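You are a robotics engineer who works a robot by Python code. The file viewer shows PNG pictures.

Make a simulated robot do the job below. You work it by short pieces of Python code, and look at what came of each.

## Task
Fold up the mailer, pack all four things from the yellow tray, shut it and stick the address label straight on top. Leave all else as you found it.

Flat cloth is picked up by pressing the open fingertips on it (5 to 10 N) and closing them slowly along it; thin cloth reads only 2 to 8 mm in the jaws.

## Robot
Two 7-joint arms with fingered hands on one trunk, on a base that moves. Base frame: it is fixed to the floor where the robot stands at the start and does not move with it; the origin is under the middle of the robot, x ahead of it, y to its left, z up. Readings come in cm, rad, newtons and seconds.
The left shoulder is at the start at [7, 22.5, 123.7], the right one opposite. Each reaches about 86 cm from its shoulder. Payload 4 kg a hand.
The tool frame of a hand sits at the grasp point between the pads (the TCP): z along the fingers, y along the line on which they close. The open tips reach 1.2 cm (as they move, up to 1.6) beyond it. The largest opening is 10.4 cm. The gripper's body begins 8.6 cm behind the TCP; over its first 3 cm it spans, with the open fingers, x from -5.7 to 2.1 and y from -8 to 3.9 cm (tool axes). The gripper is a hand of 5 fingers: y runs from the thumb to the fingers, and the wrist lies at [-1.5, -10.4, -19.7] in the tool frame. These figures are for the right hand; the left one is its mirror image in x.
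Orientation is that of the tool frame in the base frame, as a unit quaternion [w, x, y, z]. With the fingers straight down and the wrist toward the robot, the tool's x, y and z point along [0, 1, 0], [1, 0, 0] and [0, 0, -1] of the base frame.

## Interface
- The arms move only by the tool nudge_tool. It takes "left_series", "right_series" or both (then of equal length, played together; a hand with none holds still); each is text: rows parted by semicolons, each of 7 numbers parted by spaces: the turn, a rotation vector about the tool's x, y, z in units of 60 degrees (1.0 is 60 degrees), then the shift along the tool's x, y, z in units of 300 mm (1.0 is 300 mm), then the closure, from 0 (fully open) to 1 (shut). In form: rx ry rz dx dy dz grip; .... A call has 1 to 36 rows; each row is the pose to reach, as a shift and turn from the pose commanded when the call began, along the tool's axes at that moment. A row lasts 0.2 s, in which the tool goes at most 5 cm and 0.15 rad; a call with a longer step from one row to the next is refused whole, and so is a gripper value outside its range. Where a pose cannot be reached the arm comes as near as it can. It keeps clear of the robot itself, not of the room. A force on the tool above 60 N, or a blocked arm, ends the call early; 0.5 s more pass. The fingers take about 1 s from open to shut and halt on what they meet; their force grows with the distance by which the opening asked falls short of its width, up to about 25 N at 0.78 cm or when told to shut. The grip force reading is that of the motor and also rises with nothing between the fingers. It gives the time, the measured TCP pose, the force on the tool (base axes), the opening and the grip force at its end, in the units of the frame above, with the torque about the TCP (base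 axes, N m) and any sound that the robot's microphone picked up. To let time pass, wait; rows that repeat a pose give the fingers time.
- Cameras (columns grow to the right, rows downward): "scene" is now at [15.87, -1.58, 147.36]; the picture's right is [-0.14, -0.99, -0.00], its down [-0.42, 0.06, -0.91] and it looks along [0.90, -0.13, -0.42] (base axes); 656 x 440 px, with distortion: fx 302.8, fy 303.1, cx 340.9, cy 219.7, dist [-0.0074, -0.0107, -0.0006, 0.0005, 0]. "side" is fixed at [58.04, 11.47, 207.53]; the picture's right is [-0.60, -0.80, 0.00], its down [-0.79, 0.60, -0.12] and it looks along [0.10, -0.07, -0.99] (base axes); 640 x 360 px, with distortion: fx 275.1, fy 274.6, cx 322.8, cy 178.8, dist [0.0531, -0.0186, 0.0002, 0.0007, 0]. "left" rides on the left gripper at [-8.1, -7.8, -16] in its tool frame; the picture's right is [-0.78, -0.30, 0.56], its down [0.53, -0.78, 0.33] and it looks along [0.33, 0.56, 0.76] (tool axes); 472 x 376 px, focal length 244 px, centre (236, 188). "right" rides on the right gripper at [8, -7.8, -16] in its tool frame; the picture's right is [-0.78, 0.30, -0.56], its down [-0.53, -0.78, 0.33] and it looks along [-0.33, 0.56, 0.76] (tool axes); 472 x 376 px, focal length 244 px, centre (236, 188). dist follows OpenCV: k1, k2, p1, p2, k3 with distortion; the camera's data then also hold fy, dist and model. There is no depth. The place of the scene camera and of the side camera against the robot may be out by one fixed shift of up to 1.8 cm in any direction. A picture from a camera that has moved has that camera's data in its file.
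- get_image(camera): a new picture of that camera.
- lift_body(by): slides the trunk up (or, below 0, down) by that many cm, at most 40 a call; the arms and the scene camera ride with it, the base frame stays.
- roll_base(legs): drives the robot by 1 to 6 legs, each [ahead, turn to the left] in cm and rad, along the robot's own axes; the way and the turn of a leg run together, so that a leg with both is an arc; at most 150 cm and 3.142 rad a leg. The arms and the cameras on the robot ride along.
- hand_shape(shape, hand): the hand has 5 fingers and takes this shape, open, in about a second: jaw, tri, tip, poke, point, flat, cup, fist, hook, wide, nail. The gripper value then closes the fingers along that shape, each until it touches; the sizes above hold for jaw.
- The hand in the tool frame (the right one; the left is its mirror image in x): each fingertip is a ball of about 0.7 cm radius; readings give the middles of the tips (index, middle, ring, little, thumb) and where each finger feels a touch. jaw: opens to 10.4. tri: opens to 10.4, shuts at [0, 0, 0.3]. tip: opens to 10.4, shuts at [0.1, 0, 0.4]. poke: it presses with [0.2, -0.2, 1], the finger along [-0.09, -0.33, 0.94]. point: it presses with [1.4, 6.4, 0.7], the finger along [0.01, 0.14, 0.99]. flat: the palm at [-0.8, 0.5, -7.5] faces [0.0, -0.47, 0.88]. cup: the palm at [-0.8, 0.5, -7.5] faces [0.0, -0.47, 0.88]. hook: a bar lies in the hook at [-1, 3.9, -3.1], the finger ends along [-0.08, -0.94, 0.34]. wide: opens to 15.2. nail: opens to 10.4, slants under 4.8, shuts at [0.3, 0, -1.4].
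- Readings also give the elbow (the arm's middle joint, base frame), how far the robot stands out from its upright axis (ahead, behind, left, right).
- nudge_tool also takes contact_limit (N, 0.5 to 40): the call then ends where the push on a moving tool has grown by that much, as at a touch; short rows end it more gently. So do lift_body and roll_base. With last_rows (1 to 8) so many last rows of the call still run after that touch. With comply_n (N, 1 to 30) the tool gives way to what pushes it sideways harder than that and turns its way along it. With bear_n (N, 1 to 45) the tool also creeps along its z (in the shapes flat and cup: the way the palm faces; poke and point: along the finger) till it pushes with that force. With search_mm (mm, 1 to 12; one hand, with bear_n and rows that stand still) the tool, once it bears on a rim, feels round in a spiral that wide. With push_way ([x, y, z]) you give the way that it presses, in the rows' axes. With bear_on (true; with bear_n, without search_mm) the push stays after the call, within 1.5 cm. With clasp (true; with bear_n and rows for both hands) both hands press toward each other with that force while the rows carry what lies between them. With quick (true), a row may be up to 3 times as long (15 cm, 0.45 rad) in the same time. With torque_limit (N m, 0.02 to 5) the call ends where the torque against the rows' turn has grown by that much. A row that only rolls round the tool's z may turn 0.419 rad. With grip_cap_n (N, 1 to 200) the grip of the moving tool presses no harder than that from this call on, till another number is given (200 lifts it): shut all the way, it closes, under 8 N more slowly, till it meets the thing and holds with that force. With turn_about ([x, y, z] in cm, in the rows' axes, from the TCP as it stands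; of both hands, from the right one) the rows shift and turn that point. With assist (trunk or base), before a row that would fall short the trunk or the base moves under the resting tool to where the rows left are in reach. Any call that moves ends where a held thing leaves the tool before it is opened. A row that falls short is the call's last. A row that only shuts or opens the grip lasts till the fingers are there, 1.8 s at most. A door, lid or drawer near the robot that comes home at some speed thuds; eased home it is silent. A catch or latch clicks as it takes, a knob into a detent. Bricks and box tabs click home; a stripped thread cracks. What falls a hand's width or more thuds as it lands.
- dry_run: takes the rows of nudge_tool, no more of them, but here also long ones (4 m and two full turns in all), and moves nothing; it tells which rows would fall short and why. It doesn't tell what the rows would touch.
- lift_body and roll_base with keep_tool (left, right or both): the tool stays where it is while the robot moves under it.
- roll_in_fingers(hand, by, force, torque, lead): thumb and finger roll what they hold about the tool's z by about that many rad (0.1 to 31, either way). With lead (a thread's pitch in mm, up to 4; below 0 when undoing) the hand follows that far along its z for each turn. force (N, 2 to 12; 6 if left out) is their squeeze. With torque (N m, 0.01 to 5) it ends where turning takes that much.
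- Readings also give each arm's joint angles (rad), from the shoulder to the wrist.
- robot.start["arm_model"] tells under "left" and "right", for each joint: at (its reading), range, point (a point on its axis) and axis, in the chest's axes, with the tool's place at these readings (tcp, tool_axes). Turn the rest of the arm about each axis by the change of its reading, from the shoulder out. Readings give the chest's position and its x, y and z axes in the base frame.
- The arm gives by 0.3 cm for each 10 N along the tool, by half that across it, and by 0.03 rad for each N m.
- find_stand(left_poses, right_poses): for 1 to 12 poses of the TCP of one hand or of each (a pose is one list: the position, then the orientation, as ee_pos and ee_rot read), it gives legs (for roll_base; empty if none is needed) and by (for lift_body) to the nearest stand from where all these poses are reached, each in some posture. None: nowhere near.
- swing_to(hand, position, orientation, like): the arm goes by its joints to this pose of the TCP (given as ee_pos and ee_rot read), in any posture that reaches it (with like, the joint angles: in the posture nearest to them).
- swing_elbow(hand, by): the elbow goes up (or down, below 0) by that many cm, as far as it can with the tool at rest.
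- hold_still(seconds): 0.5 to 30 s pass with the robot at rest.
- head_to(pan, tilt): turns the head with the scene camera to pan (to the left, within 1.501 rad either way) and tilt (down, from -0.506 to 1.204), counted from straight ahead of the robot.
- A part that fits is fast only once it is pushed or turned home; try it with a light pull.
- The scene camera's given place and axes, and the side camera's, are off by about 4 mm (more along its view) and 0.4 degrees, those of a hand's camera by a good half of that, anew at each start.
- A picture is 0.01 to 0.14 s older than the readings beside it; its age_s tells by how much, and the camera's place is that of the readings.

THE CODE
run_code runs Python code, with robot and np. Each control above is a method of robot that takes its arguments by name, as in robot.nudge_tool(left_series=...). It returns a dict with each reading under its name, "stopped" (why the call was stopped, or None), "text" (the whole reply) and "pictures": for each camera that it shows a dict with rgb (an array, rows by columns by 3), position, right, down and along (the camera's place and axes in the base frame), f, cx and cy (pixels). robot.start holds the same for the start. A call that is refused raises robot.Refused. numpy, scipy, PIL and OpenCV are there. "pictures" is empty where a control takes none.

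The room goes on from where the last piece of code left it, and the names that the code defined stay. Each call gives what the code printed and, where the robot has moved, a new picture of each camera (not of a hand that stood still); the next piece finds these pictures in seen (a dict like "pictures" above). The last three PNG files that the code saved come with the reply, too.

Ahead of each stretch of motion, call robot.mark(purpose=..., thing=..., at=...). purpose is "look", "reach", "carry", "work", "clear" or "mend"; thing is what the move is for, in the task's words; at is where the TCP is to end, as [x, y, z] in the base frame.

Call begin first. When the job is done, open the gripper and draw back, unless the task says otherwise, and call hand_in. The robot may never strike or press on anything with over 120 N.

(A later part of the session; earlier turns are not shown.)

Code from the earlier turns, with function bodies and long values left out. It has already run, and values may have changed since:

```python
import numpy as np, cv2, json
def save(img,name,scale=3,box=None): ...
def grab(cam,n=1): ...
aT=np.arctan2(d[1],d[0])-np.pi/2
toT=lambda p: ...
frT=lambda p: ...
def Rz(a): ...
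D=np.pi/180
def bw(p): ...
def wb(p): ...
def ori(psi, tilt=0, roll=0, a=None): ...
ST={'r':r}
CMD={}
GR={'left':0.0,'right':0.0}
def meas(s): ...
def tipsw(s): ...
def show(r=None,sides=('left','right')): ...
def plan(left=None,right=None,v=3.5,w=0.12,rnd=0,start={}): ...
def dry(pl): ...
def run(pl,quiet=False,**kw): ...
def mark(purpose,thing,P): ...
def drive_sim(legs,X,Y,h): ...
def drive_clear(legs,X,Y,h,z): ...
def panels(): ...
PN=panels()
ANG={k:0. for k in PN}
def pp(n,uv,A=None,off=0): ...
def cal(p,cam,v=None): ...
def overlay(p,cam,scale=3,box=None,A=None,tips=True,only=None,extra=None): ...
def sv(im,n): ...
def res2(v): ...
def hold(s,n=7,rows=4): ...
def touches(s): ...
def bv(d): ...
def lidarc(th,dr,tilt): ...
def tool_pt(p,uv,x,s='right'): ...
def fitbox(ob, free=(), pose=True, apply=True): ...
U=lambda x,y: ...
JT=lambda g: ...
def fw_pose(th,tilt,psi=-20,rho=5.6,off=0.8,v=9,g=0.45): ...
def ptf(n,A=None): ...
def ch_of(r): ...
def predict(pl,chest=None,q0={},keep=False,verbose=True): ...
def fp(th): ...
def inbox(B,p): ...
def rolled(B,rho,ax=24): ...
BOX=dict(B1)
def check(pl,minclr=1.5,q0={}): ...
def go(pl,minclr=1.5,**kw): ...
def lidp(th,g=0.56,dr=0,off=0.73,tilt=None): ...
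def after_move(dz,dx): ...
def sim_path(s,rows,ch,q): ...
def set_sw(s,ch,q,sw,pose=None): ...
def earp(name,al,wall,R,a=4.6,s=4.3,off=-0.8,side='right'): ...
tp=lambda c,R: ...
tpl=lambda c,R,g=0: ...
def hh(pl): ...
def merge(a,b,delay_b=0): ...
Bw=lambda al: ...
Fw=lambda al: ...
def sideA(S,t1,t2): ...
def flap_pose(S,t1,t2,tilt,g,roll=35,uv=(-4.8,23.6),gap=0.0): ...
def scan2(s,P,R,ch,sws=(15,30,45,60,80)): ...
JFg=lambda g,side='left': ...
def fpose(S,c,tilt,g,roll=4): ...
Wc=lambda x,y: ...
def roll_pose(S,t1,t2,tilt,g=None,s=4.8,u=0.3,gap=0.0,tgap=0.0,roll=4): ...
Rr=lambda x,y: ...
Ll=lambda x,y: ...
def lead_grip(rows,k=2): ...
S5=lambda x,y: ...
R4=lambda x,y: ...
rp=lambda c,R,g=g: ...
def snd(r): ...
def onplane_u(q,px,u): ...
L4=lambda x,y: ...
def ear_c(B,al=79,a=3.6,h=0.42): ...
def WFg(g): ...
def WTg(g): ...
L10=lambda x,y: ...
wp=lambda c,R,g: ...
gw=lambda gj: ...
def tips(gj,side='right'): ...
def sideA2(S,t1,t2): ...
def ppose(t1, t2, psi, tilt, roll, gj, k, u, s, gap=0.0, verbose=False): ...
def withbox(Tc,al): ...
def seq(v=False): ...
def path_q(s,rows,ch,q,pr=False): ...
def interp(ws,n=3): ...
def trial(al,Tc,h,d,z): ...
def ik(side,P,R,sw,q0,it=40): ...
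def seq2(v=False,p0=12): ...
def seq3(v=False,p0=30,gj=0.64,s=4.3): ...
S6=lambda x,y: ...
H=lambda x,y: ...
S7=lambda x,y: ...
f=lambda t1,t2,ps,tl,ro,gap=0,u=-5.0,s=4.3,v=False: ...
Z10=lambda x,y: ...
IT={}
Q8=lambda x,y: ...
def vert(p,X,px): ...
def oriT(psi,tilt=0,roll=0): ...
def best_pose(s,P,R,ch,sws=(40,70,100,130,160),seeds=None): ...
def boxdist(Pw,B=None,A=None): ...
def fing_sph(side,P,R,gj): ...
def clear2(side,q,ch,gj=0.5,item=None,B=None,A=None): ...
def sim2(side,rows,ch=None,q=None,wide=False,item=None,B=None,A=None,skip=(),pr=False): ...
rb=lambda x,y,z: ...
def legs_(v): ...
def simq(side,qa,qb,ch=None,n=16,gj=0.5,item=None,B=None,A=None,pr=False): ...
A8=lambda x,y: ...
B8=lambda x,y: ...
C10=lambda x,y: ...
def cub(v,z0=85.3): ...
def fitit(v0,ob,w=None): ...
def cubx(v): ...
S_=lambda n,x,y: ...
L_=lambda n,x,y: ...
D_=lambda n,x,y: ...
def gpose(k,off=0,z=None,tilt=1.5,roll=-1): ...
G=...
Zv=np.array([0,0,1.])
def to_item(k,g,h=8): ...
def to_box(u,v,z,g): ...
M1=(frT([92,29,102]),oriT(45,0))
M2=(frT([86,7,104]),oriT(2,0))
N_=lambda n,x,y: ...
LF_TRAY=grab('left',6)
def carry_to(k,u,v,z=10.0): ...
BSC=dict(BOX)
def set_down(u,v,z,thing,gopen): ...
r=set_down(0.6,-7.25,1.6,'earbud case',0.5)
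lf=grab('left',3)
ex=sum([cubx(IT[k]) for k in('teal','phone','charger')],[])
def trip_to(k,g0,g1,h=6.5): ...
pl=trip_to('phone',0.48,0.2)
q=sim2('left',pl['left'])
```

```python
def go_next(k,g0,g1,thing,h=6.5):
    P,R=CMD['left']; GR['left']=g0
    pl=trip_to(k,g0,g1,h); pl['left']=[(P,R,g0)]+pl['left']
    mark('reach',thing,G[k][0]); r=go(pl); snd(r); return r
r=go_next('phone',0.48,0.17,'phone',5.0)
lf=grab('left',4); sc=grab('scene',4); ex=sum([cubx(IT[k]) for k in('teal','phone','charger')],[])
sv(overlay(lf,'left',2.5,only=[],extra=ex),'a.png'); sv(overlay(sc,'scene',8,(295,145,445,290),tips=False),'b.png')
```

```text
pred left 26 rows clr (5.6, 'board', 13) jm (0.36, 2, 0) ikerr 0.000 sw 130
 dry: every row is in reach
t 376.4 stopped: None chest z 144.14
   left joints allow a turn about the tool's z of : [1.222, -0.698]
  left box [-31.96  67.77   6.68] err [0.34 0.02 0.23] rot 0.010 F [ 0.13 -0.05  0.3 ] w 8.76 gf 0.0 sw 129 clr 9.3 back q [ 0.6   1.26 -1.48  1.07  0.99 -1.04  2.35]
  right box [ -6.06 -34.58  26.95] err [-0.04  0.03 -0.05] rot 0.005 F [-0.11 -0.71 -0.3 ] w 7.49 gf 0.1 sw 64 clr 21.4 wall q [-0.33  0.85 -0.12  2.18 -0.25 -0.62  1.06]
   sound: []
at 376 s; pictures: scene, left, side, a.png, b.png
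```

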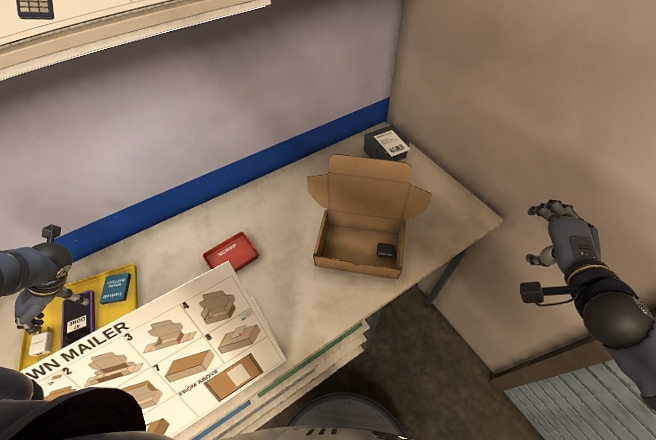

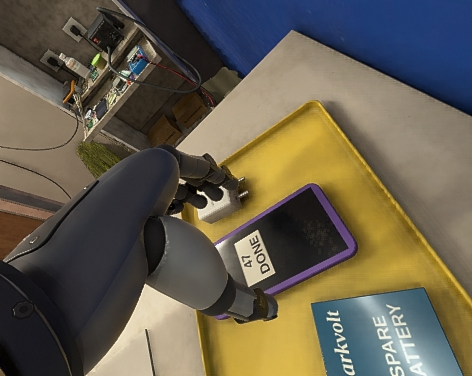

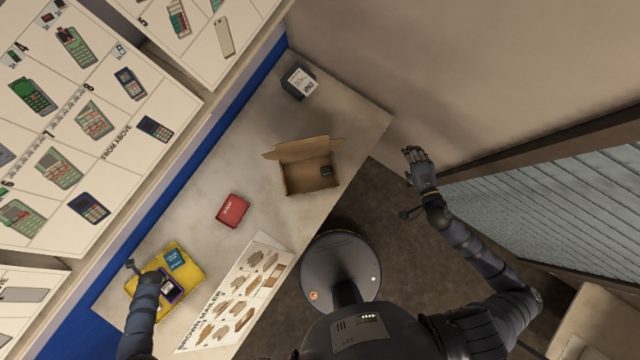

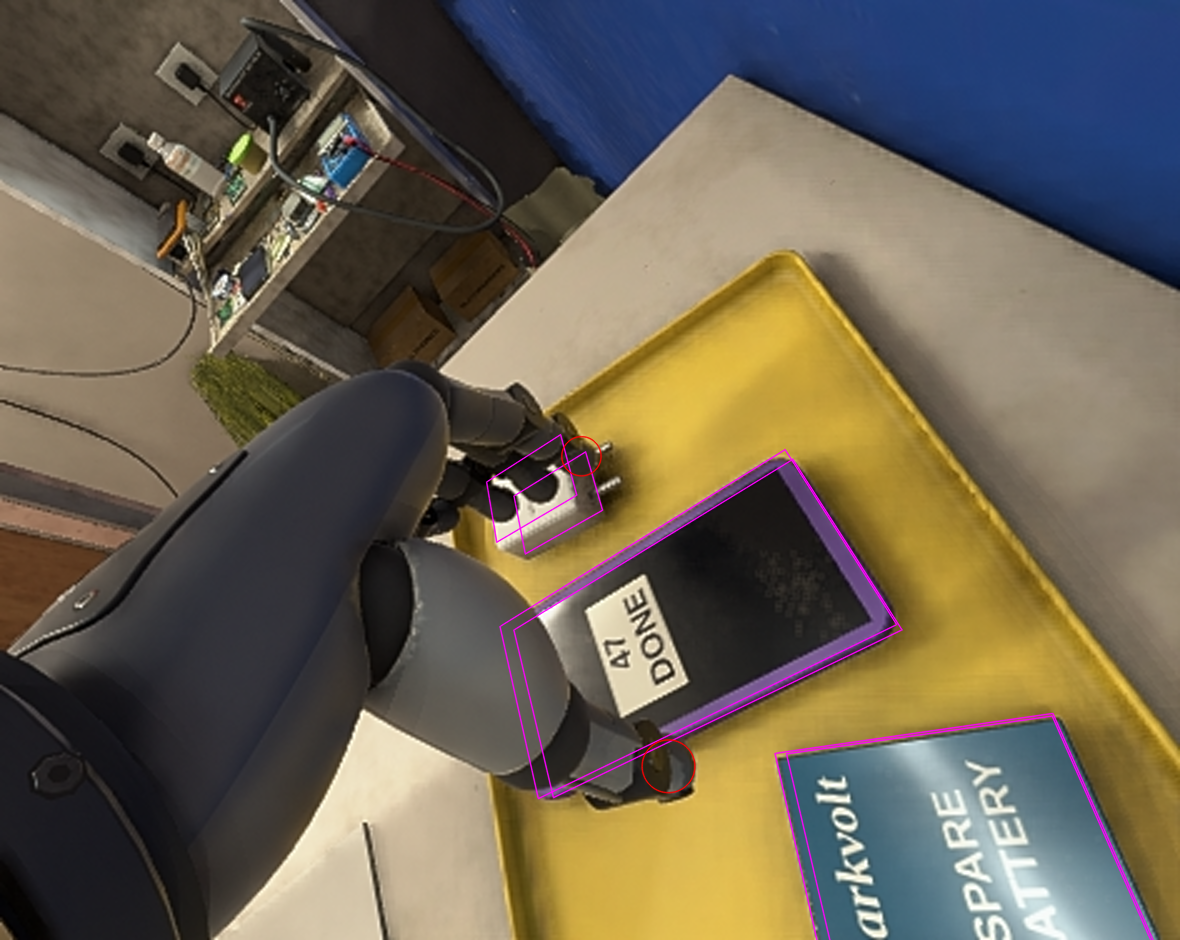

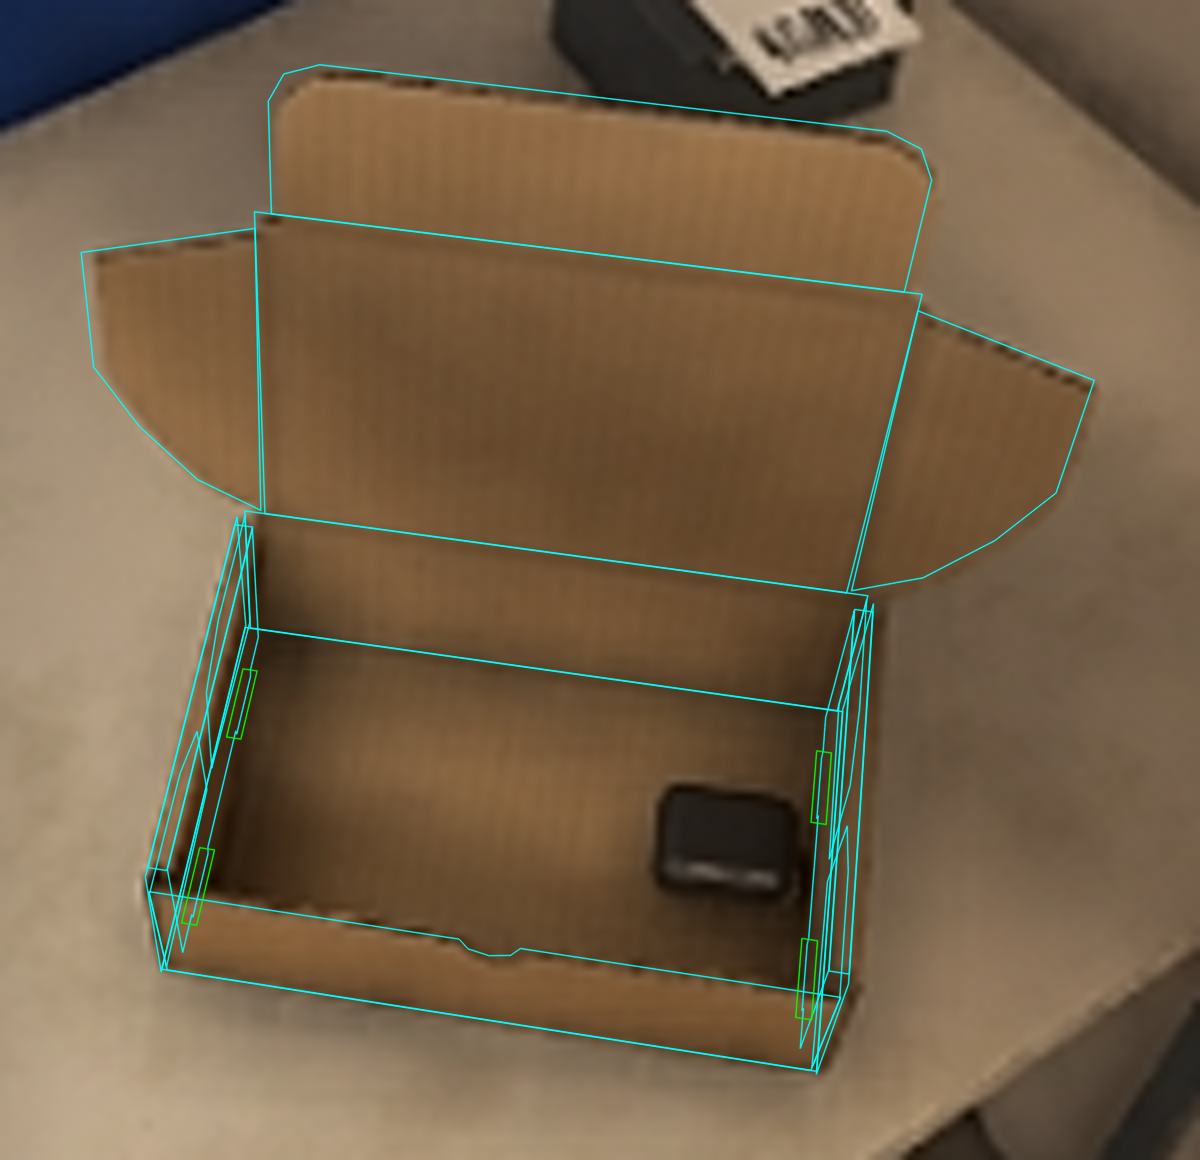

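```python
P,R=gpose('phone',0.5,86.1,tilt=1.5,roll=-2); P=P+frT([-0.1,0.15,0])
pl=plan(left=[(P+Zv*1.8,R,0.2)],v=1.3); pl['left']+=plan(left=[(P,R,0.2)],start={'left':pl['left'][-1]},v=0.35)['left']
sim2('left',pl['left']); mark('reach','phone',P+Zv*0.3)
r=go(pl,contact_limit=3); print(toT(meas('left')[0]),r.get('left_touch'), np.round(toT(tipsw('left')),2))
```

```text
sim left 10 rows {'back': (9.6, 0, 13), 'board': (6.4, 9, 8)} jm (0.64, 7, 3) e 0.001 dq 0.05 sw 132 [ 0.53  1.1  -1.49  0.83  1.01 -0.92  2.34]
 pred left 10 rows clr (6.4, 'board', 9) jm (0.64, 7, 3) ikerr 0.001 sw 132
 dry: every row is in reach
t 379.9 stopped: stopped in row 10 (left hand): the force on the tool changed by as much as was asked; the commanded pose now lies on the row's line, as far along as the tool got chest z 144.13
   left_touch : [None, None, None, None, [-0.1, -5.29, 1.03]]
   left joints allow a turn about the tool's z of : [1.222, -0.524]
   stopped in row 10 (left hand) : the force on the tool changed by as much as was asked; the commanded pose now lies on the row's line, as far along as the tool got
  left box [-32.03  67.82   1.53] err [ 0.1  -0.11 -0.  ] rot 0.000 F [ 0.51 -1.09  0.9 ] w 8.26 gf 0.1 sw 131 clr 6.7 board q [ 0.53  1.1  -1.47  0.83  1.   -0.94  2.33]
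  right box [ -6.06 -34.56  26.95] err [-0.04  0.06 -0.05] rot 0.005 F [-0.9 -0.2 -0.6] w 7.49 gf 0.1 sw 64 clr 21.4 wall q [-0.33  0.85 -0.12  2.18 -0.25 -0.62  1.06]
[97.36 53.8  86.53] [None, None, None, None, [-0.1, -5.29, 1.03]] [[98.67 58.44 86.37]
 [97.01 58.85 86.27]
 [95.42 59.11 86.65]
 [93.88 59.48 88.06]
 [96.52 48.87 86.05]]
at 380 s; pictures: scene, left, side
```

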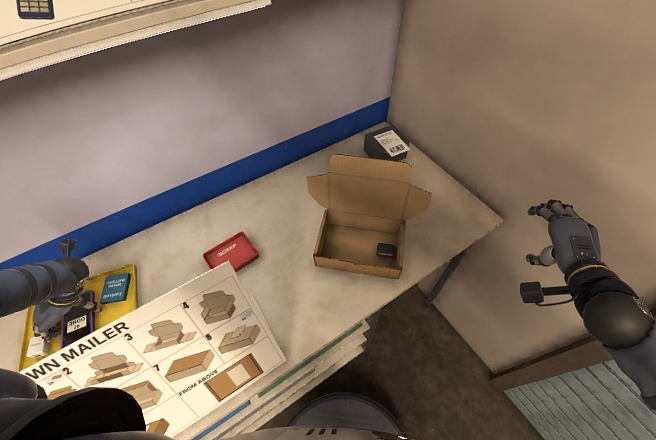

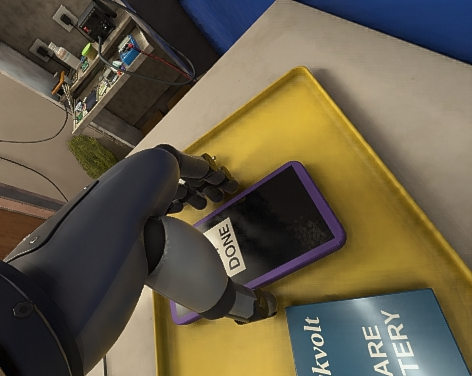

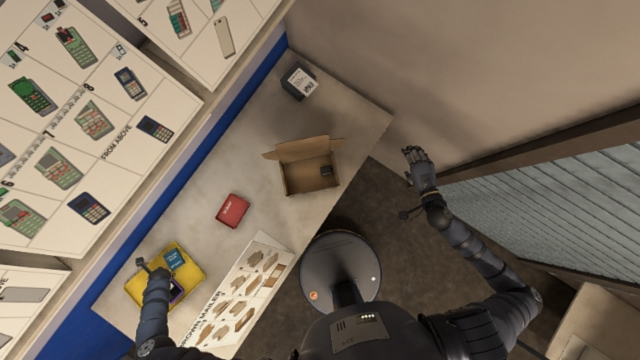

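```python
import inspect
names=['grab','save','sv','overlay','ori','oriT','tcp_for','tips','plan','merge','predict','dry','check','sim2','go','run','hold','mark','upd','show','snd','touches','tipsw','meas','cmd_from_dry','gpose','carry_to','set_down','go_next','trip_to','bw','wb','bv','fitbox','fitit','cub','cubx','ptf','hh','withbox','interp','pp','toT','frT','proj','ray','onz','tri','cal','simq','clear2']
ps=grab('scene'); pl_=grab('left'); pd=grab('side')
save(ps['rgb'],'a.png',2); save(pl_['rgb'],'b.png',2.5); save(pd['rgb'],'c.png',2)
```

```text
at 380 s; pictures: a.png, b.png, c.png
```

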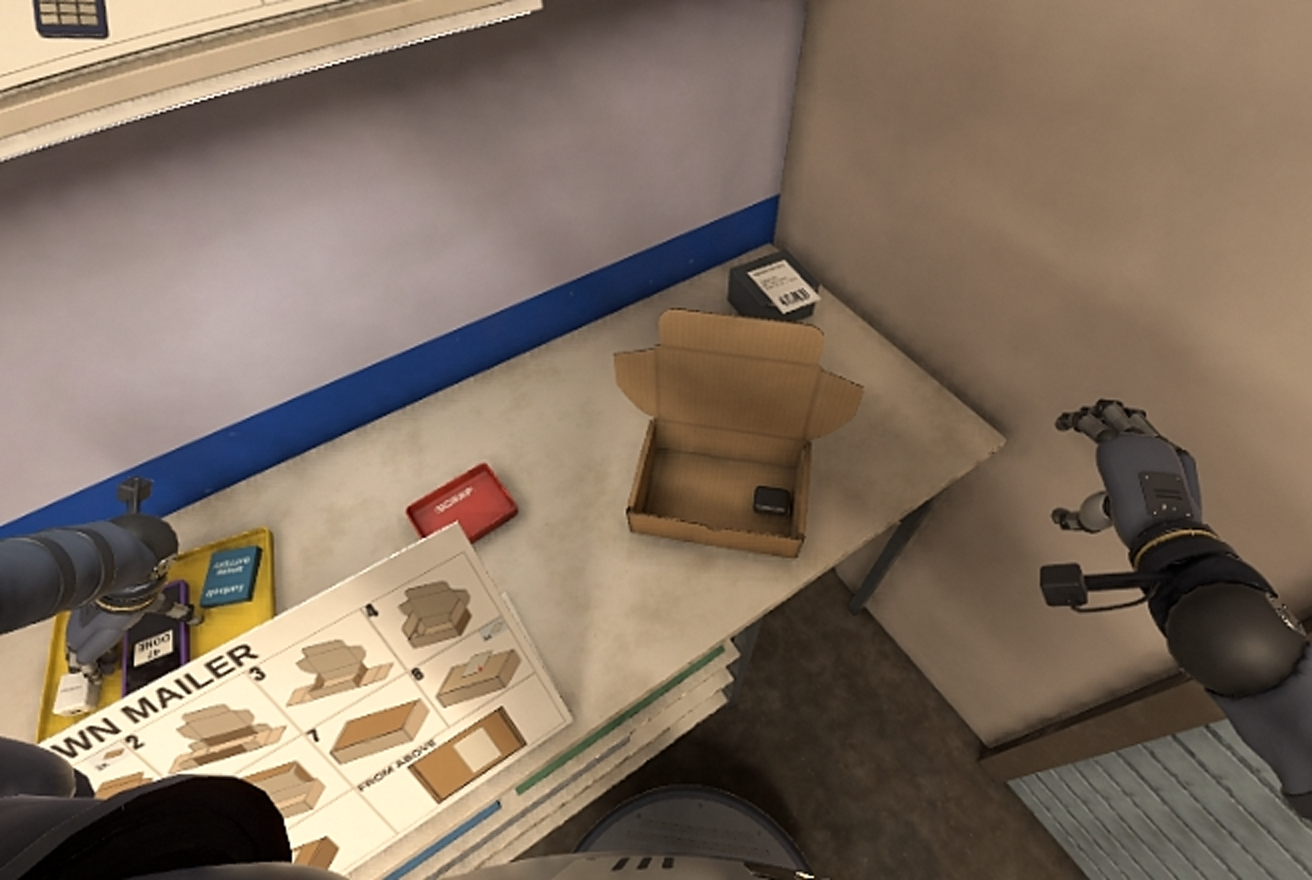

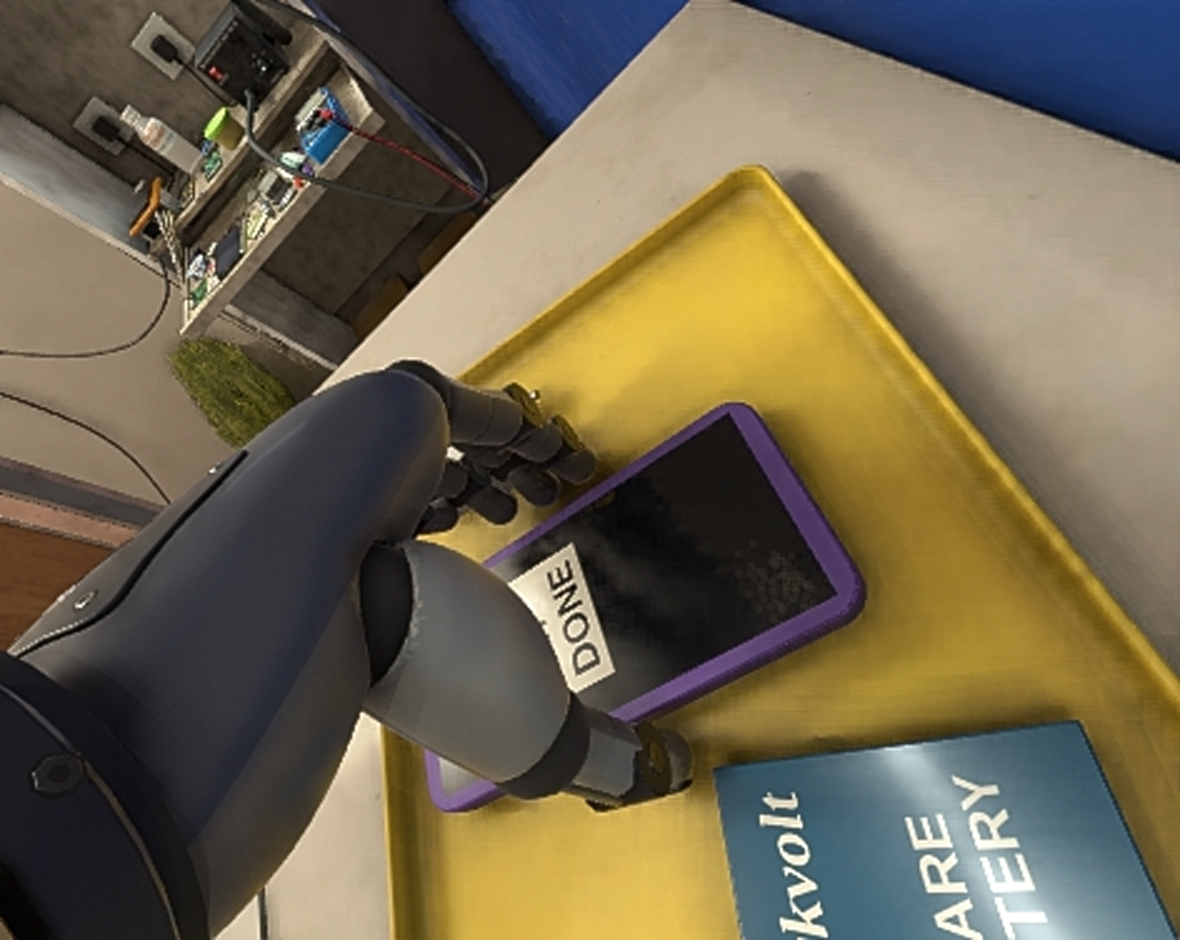

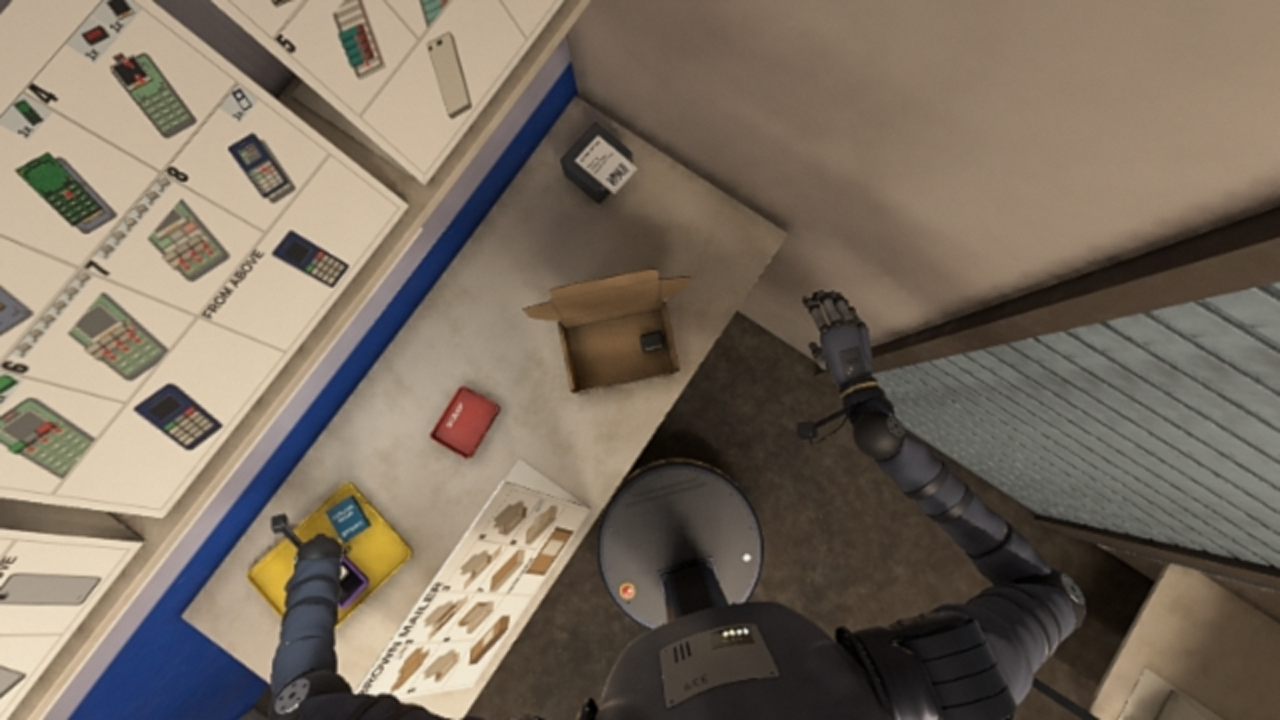

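```python
np.set_printoptions(precision=2,suppress=True,linewidth=170)
show()
print(toT(tipsw('left')) if tipsw('left').ndim==1 else np.array([toT(t) for t in tipsw('left')]))
print(np.array(ST['r']['left_fingertips']))
print(touches('left'))
P,R=CMD['left']; print(toT(P), (Rz(aT).T@R))
Pm,Rm=meas('left'); print(toT(Pm))
tp=np.array(ST['r']['left_fingertips'])
for tl,ro in [(1.5,-2),(0,-2),(-0.5,-2),(-1,-3),(0,-4)]:
    Rn=oriT(80.75,tl,ro)
    th=P+R@tp[4]; Pn=th-Rn@tp[4]
    print(tl,ro,toT(Pn),(Pn+tp@Rn.T)[:,2],(P+tp@R.T)[:,2])
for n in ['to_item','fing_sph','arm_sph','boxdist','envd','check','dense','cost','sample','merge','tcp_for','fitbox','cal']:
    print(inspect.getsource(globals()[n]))
print(PN); print(ANG); print(BOX)
```

```text
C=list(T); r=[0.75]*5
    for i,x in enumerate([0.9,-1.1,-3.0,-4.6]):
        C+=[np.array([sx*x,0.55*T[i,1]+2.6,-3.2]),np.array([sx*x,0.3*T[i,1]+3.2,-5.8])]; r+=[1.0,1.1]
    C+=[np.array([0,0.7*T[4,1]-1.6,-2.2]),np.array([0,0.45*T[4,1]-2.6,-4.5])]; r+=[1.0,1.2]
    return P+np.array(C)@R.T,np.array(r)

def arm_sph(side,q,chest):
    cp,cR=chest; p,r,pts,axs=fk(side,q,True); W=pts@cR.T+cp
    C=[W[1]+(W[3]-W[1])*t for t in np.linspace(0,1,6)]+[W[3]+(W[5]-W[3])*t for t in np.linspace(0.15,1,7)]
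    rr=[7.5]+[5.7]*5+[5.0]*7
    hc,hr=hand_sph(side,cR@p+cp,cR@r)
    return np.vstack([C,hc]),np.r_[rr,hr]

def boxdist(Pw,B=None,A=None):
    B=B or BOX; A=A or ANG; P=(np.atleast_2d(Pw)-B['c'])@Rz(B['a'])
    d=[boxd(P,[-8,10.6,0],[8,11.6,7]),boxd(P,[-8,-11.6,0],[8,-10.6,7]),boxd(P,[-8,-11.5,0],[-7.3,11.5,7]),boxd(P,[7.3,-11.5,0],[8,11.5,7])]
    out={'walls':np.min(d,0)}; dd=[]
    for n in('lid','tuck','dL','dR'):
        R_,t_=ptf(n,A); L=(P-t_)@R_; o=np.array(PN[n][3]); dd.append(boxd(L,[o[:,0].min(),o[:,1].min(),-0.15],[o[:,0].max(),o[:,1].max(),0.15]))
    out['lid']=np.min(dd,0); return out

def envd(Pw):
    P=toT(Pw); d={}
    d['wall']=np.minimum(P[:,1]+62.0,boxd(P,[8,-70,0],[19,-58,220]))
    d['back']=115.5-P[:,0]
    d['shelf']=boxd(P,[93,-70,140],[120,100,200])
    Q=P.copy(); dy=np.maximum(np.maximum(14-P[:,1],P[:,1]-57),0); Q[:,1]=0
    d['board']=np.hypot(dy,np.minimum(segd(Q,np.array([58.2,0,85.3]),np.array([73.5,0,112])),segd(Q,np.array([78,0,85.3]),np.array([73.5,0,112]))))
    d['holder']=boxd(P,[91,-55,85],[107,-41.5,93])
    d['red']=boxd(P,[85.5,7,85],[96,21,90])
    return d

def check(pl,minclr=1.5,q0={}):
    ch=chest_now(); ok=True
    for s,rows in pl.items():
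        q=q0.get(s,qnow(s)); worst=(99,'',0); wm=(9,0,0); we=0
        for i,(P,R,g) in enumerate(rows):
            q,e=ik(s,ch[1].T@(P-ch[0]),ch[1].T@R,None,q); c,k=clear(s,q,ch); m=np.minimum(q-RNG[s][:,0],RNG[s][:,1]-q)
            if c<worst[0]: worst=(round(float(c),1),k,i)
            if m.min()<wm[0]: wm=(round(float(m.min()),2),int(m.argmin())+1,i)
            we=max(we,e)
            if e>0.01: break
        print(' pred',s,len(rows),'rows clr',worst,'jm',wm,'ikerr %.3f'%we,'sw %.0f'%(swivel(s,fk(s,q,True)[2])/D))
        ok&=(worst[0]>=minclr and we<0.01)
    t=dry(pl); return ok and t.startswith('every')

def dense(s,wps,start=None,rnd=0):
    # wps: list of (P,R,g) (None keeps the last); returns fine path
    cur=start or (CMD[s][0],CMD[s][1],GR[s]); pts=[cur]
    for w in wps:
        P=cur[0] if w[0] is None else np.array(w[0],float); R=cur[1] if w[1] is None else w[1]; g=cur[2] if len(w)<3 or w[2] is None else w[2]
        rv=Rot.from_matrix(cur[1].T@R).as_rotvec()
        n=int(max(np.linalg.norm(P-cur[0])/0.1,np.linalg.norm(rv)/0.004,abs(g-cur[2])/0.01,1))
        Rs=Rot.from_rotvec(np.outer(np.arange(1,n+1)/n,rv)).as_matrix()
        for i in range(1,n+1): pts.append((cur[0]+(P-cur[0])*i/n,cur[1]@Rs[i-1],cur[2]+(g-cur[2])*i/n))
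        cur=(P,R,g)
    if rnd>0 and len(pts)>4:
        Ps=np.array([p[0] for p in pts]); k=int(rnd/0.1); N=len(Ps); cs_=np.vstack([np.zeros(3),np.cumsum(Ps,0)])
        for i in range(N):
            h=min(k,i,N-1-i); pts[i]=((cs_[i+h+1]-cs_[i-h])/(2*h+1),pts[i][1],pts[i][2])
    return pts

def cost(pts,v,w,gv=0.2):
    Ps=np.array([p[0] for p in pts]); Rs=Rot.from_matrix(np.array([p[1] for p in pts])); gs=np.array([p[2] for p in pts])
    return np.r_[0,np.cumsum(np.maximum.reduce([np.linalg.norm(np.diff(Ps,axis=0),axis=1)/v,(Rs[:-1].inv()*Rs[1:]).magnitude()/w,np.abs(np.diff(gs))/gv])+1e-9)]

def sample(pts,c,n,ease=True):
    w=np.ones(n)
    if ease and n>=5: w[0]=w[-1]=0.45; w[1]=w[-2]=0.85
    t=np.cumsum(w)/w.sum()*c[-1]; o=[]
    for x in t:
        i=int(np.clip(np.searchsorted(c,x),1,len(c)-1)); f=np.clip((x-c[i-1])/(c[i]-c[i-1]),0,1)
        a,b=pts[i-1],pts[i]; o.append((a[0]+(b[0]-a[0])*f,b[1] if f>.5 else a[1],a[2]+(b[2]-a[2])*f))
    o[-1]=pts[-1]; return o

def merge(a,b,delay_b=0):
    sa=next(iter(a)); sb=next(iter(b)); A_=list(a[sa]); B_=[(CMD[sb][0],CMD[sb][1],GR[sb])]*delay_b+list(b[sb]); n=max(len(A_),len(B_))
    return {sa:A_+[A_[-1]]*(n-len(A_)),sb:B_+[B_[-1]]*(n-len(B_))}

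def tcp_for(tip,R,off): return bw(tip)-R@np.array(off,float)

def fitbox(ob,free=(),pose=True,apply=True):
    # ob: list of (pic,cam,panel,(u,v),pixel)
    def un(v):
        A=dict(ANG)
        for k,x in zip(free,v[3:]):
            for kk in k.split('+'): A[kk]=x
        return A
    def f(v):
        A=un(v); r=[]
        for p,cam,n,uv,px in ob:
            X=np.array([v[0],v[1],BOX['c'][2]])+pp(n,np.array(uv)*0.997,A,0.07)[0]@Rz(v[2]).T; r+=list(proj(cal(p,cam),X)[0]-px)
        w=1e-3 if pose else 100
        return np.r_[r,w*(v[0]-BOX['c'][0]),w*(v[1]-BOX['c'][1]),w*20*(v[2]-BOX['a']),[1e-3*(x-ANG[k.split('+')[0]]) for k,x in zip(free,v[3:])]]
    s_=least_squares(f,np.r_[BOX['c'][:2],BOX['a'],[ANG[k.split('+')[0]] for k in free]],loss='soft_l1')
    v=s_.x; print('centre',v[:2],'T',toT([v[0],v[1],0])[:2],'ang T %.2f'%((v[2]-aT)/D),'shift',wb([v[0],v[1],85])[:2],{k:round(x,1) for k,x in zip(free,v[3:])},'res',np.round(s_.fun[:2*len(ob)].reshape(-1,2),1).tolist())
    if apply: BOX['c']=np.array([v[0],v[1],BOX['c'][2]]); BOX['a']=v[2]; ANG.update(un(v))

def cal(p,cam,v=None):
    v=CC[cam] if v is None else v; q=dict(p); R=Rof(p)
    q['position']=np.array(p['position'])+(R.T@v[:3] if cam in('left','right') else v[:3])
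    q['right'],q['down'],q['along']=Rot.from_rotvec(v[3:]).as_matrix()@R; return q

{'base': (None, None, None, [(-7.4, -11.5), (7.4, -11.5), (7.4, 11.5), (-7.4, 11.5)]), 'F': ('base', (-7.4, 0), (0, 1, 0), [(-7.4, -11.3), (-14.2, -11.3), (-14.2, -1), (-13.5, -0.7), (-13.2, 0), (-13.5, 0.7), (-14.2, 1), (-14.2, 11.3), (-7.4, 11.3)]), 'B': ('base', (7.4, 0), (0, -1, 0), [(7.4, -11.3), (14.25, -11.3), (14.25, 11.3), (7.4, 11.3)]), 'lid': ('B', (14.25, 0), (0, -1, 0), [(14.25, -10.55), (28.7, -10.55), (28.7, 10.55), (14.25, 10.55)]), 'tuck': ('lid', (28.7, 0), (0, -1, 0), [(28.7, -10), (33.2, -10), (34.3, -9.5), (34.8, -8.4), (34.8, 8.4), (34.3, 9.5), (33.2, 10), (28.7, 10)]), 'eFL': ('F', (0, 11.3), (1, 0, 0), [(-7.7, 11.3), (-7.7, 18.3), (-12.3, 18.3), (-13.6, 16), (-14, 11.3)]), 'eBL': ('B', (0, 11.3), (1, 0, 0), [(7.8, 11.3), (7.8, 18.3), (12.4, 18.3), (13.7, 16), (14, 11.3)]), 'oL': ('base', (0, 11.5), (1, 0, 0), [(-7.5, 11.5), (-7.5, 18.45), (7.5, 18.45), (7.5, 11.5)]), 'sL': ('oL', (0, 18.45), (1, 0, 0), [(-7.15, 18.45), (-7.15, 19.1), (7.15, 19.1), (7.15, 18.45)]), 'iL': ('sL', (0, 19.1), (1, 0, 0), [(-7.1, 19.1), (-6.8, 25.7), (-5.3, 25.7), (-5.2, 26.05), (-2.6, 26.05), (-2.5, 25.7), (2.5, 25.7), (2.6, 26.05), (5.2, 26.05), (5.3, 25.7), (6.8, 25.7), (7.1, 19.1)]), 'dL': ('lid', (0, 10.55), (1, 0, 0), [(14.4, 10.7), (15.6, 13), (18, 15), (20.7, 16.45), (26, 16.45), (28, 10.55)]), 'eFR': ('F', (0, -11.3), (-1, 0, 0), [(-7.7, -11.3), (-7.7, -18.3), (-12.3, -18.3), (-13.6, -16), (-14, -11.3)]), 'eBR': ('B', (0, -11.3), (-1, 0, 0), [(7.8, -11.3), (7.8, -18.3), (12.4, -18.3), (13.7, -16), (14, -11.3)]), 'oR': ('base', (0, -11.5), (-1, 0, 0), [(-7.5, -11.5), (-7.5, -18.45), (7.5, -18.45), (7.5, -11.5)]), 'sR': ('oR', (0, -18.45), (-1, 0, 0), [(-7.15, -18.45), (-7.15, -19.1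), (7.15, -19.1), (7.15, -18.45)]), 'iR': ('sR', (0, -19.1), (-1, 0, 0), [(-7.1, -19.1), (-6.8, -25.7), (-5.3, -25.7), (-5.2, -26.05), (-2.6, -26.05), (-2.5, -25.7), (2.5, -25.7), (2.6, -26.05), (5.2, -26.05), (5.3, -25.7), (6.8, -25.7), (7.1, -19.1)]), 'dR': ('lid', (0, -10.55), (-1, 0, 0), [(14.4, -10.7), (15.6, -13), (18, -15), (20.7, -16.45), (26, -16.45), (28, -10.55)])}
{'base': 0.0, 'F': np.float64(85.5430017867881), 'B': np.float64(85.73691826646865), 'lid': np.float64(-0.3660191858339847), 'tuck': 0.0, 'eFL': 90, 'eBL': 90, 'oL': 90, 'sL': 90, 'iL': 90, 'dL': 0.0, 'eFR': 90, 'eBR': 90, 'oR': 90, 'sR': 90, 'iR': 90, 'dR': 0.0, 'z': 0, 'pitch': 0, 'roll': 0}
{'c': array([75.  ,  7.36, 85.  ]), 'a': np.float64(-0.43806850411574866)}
at 380 s; pictures: none, as the robot has not moved
```

```python
show()
print(np.array([toT(t) for t in tipsw('left')]))
print(np.array(ST['r']['left_fingertips']))
print(touches('left'))
P,R=CMD['left']; print(toT(P), (Rz(aT).T@R))
Pm,Rm=meas('left'); print(toT(Pm))
tp=np.array(ST['r']['left_fingertips'])
for tl,ro in [(1.5,-2),(0,-2),(-0.5,-2),(-1,-3),(0,-4)]:
    Rn=oriT(80.75,tl,ro)
    th=P+R@tp[4]; Pn=th-Rn@tp[4]
    print(tl,ro,toT(Pn),(Pn+tp@Rn.T)[:,2],(P+tp@R.T)[:,2])
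print(tips(0.2,'left'),tips(0.32,'left'))
```

```text
t 379.9 stopped: stopped in row 10 (left hand): the force on the tool changed by as much as was asked; the commanded pose now lies on the row's line, as far along as the tool got chest z 144.13
   left_touch : [None, None, None, None, [-0.1, -5.29, 1.03]]
   left joints allow a turn about the tool's z of : [1.222, -0.524]
   stopped in row 10 (left hand) : the force on the tool changed by as much as was asked; the commanded pose now lies on the row's line, as far along as the tool got
  left box [-32.03  67.82   1.53] err [ 0.1  -0.11 -0.  ] rot 0.000 F [ 0.51 -1.09  0.9 ] w 8.26 gf 0.1 sw 131 clr 6.7 board q [ 0.53  1.1  -1.47  0.83  1.   -0.94  2.33]
  right box [ -6.06 -34.56  26.95] err [-0.04  0.06 -0.05] rot 0.005 F [-0.9 -0.2 -0.6] w 7.49 gf 0.1 sw 64 clr 21.4 wall q [-0.33  0.85 -0.12  2.18 -0.25 -0.62  1.06]
[[98.67 58.44 86.37]
 [97.01 58.85 86.27]
 [95.42 59.11 86.65]
 [93.88 59.48 88.06]
 [96.52 48.87 86.05]]
[[-0.54  4.79  0.32]
 [ 1.17  4.92  0.37]
 [ 2.77  4.93 -0.06]
 [ 4.3   5.09 -1.51]
 [ 0.04 -5.01  0.33]]
[None, None, None, None, ([-0.1, -5.29, 1.03], [-28.93, 63.57, 0.35])]
[97.36 53.94 86.53] [[-0.99  0.16  0.03]
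 [ 0.16  0.99  0.02]
 [-0.03  0.03 -1.  ]]
[97.36 53.8  86.53]
1.5 -2 [97.36 53.94 86.51] [86.34 86.23 86.61 88.01 86.05] [86.37 86.27 86.65 88.06 86.05]
0 -2 [97.36 53.95 86.38] [86.08 85.97 86.35 87.74 86.05] [86.37 86.27 86.65 88.06 86.05]
-0.5 -2 [97.36 53.96 86.34] [86.   85.89 86.26 87.65 86.05] [86.37 86.27 86.65 88.06 86.05]
-1 -3 [97.35 53.96 86.3 ] [85.92 85.78 86.12 87.49 86.05] [86.37 86.27 86.65 88.06 86.05]
0 -4 [97.35 53.95 86.38] [86.1  85.93 86.25 87.59 86.05] [86.37 86.27 86.65 88.06 86.05]
[[-0.6   4.86  0.32]
 [ 1.1   4.86  0.4 ]
 [ 2.78  4.96  0.  ]
 [ 4.28  4.76 -1.76]
 [-0.   -4.96  0.22]] [[-0.6   4.24  0.33]
 [ 1.1   4.24  0.4 ]
 [ 2.77  4.34  0.  ]
 [ 4.27  4.2  -1.68]
 [-0.   -4.34  0.23]]
at 380 s; pictures: none, as the robot has not moved
```

```python
P,R=CMD['left']; Rn=oriT(80.75,0.0,-1.5); th=P+R@tp[4]; Pn=th-Rn@tp[4]+Zv*0.03
mark('reach','phone',Pn)
r=run({'left':[(Pn,Rn,0.2),(Pn,Rn,0.2),(Pn,Rn,1.0)]},grip_cap_n=20); snd(r)
print(touches('left')); print(np.array([toT(t) for t in tipsw('left')]))
```

```text
t 381.4 stopped: None chest z 144.14
   left_mean force : [0.6, -0.54, 3.23]
   left_touch : [[-0.61, 3.7, 0.44], [1.22, 3.85, 0.45], [2.69, 3.73, 0.01], None, [0.06, -3.67, 0.5]]
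   right_mean force : [-0.14, 0.08, 0.08]
   left joints allow a turn about the tool's z of : [1.222, -0.349]
  left box [-32.03  67.79   1.55] err [ 0.11 -0.14  0.14] rot 0.008 F [ 1.03 -0.07  2.  ] w 7.68 gf 19.6 sw 131 clr 6.8 board q [ 0.53  1.11 -1.46  0.83  1.03 -0.92  2.3 ]
  right box [ -6.08 -34.61  26.95] err [-0.06  0.   -0.05] rot 0.005 F [-0.39  0.37  1.2 ] w 7.49 gf 0.0 sw 64 clr 21.4 wall q [-0.33  0.85 -0.12  2.18 -0.25 -0.62  1.06]
   sound: []
[([-0.61, 3.7, 0.44], [-33.62, 71.19, 1.14]), ([1.22, 3.85, 0.45], [-35.21, 70.28, 1.06]), ([2.69, 3.73, 0.01], [-36.36, 69.34, 1.45]), None, ([0.06, -3.67, 0.5], [-29.98, 64.75, 1.04])]
[[98.59 57.92 86.01]
 [96.94 58.25 86.23]
 [95.3  58.47 86.47]
 [93.79 58.75 87.72]
 [96.75 49.72 86.13]]
at 381 s; pictures: scene, left, side
```

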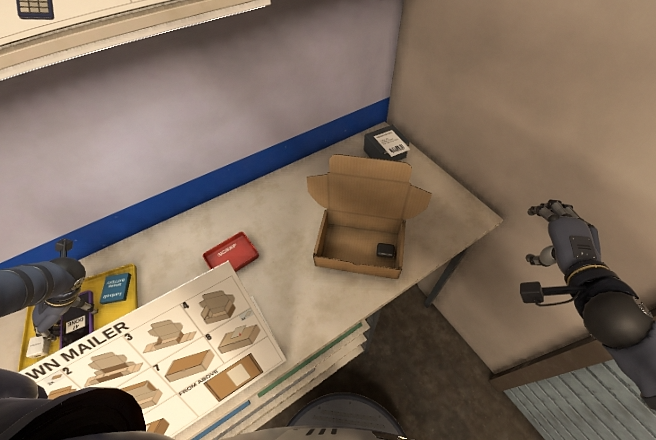

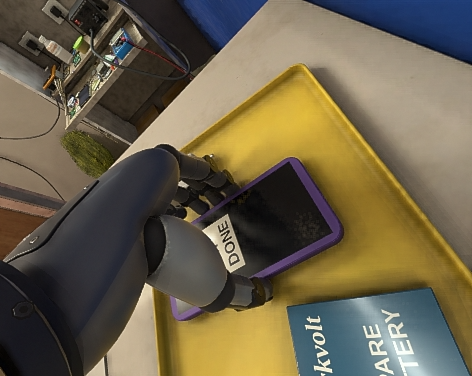

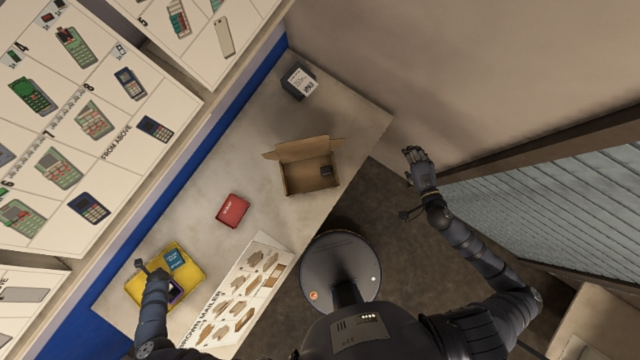

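```python
P,R=CMD['left']
mark('carry','phone',bw([0.3,2.2,1.5]))
r=go(plan(left=[(P+Zv*3,R,1)],v=1.2)); snd(r); print(touches('left'))
p=grab('left'); 
Pm,Rm=meas('left')
PH=np.array([[x,y,z] for z in (0.2,1.17) for x,y in [(-6.6,-3.65),(8.0,-3.65),(8.0,3.65),(-6.6,3.65)]])
sv(overlay(p,'left',2.5,only=[],extra=[Pm+PH[:4]@Rm.T,Pm+PH[4:]@Rm.T]),'a.png')
```

```text
pred left 3 rows clr (7.5, 'board', 0) jm (0.68, 7, 2) ikerr 0.001 sw 130
 dry: every row is in reach
t 382.5 stopped: None chest z 144.27
   left_touch : [[-0.62, 3.97, 0.4], [1.1, 3.8, 0.42], [2.72, 3.76, 0.15], None, [-0.02, -3.57, 0.42]]
   left joints allow a turn about the tool's z of : [1.222, -0.698]
  left box [-32.19  67.86   4.37] err [-0.06 -0.07 -0.04] rot 0.007 F [-0.04  0.09 -1.5 ] w 7.32 gf 19.9 sw 130 clr 8.8 board q [ 0.54  1.21 -1.44  0.98  1.   -0.97  2.33]
  right box [ -5.97 -34.49  26.92] err [ 0.05  0.12 -0.08] rot 0.007 F [-0.35  0.28  0.4 ] w 7.49 gf 0.0 sw 64 clr 21.4 wall q [-0.33  0.85 -0.12  2.18 -0.25 -0.62  1.06]
   sound: []
[([-0.62, 3.97, 0.4], [-33.92, 71.49, 4.0]), ([1.1, 3.8, 0.42], [-35.24, 70.38, 3.92]), ([2.72, 3.76, 0.15], [-36.56, 69.42, 4.14]), None, ([-0.02, -3.57, 0.42], [-30.14, 64.94, 3.95])]
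at 382 s; pictures: scene, left, side, a.png
```

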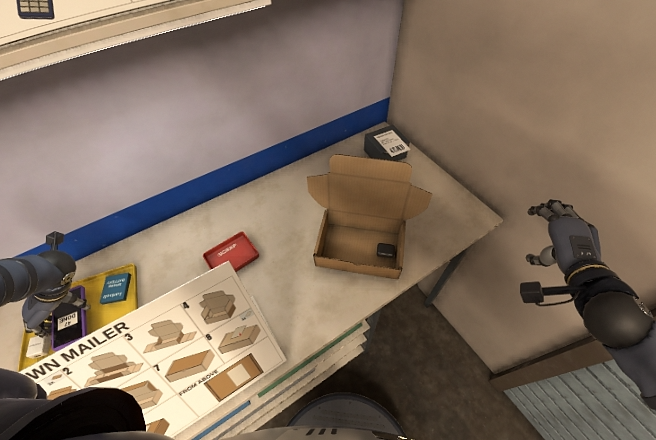

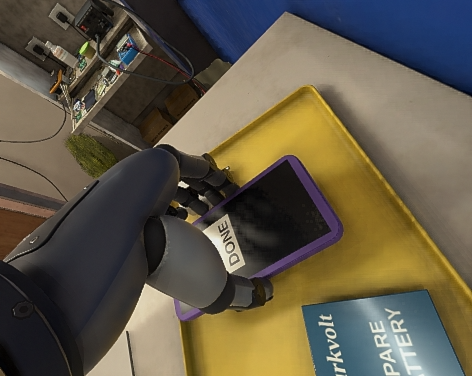

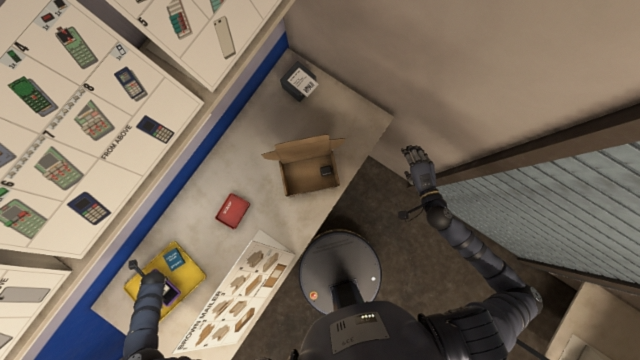

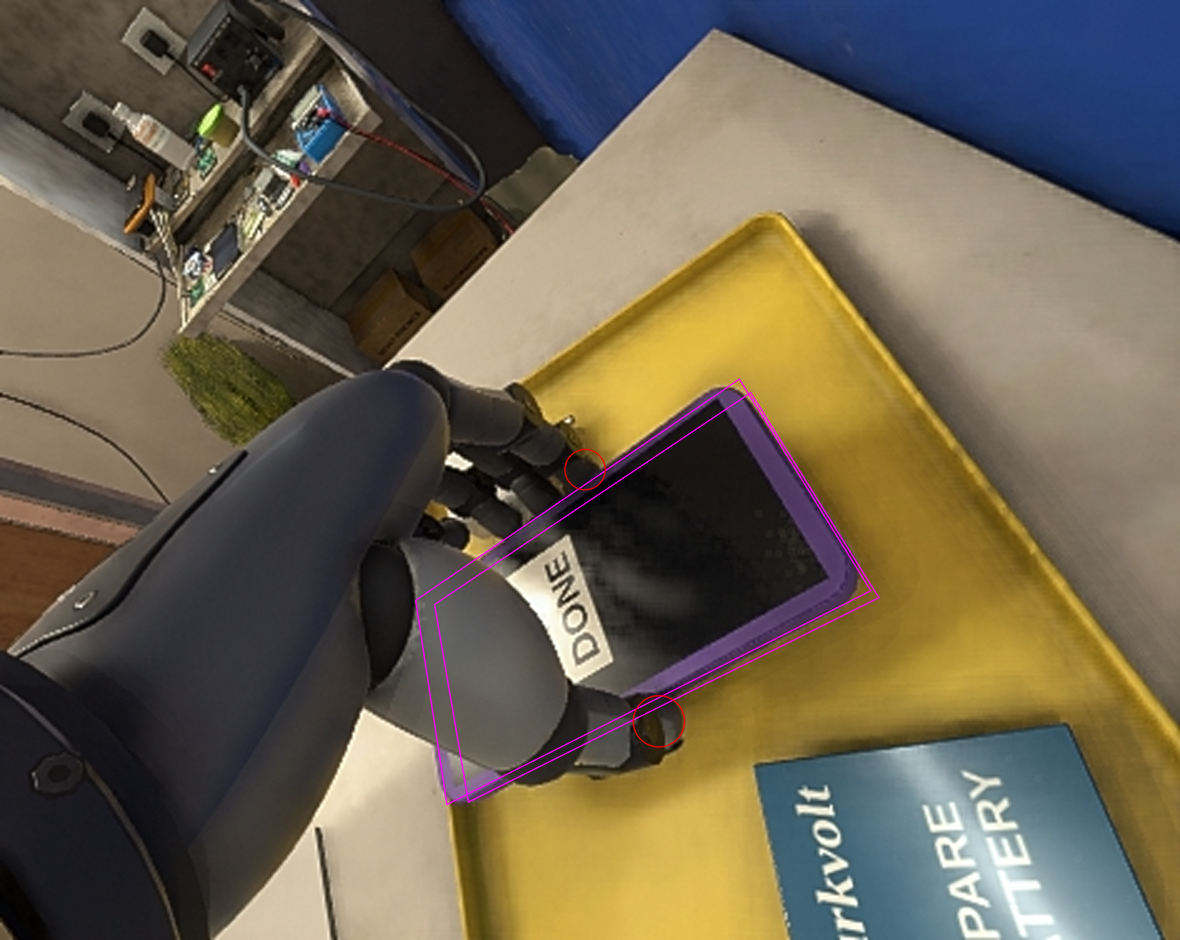

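```python
def carry2(u,v,z,up=4,Rb=None,vv=3.8):
    P,R=CMD['left']; Rb=ori(0,0,-1.5) if Rb is None else Rb
    return plan(left=[(P+Zv*up+frT([0.5,0,0]),R,1),(P+Zv*(up+6)+frT([1,-7,0]),None,1),M1+(1,),M2+(1,),(bw([u-1.0,v+1.0,z+6.5]),Rb,1),(bw([u,v,z]),Rb,1)],v=vv,w=0.12,rnd=3)
PHs=[[x,y,0.7] for x in np.linspace(-6.6,8,6) for y in(-3.65,0,3.65)]
pl=carry2(0.0,2.2,10.5)
rows=[(a,b,0.35) for a,b,c in pl['left']]
q=sim2('left',rows,item=PHs)
Rb=ori(0,0,-1.5)
pl2=plan(left=[(bw([0.0,2.2,1.45]),Rb,0.35)],start={'left':rows[-1]},v=1.5)
sim2('left',pl2['left'],q=q,item=PHs,pr=True)
print(toT(M1[0]),toT(M2[0]))
```

```text
sim left 25 rows {'back': (8.5, 3, 13), 'shelf': (9.5, 3, 8), 'board': (5.6, 13, 15), 'red': (11.0, 8, 36), 'walls': (2.3, 24, 51), 'lid': (2.4, 24, 30)} jm (0.47, 6, 12) e 0.001 dq 0.12 sw 80 [ 0.97  0.36 -1.62  1.39  0.37 -0.99  1.4 ]
0 [ 74.9 -15.7  94.9] [ 0.96  0.36 -1.63  1.37  0.36 -0.98  1.41] 80 {'board': 5.5, 'walls': 1.7, 'lid': 2.3}
1 [ 74.9 -15.7  93.7] [ 0.95  0.35 -1.63  1.34  0.35 -0.95  1.41] 80 {'board': 4.9, 'walls': 0.6, 'lid': 2.3}
2 [ 74.9 -15.7  92.3] [ 0.93  0.33 -1.64  1.29  0.33 -0.92  1.42] 80 {'board': 4.3, 'walls': 0.1, 'lid': 2.2}
3 [ 74.9 -15.7  91. ] [ 0.91  0.31 -1.64  1.24  0.31 -0.89  1.43] 80 {'board': 3.7, 'walls': 0.1, 'lid': 2.0}
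4 [ 74.9 -15.7  89.6] [ 0.89  0.29 -1.65  1.19  0.3  -0.85  1.43] 80 {'board': 3.1, 'walls': 0.1, 'lid': 1.9}
5 [ 74.9 -15.7  88.2] [ 0.87  0.27 -1.65  1.14  0.28 -0.82  1.44] 80 {'board': 2.5, 'walls': 0.1, 'lid': 1.9}
6 [ 74.9 -15.7  87.1] [ 0.86  0.25 -1.65  1.09  0.27 -0.79  1.45] 80 {'board': 2.2, 'walls': 0.1, 'lid': 2.3}
7 [ 74.9 -15.7  86.4] [ 0.85  0.24 -1.65  1.06  0.26 -0.77  1.45] 80 {'board': 2.0, 'walls': 0.1, 'lid': 2.2}
 sim left 8 rows {'board': (2.0, 7, 7), 'walls': (0.1, 2, 51), 'lid': (1.9, 4, 30)} jm (0.64, 2, 7) e 0.001 dq 0.06 sw 80 [ 0.85  0.24 -1.65  1.06  0.26 -0.77  1.45]
[ 92.  29. 102.] [ 86.   7. 104.]
at 382 s; pictures: none, as the robot has not moved
```

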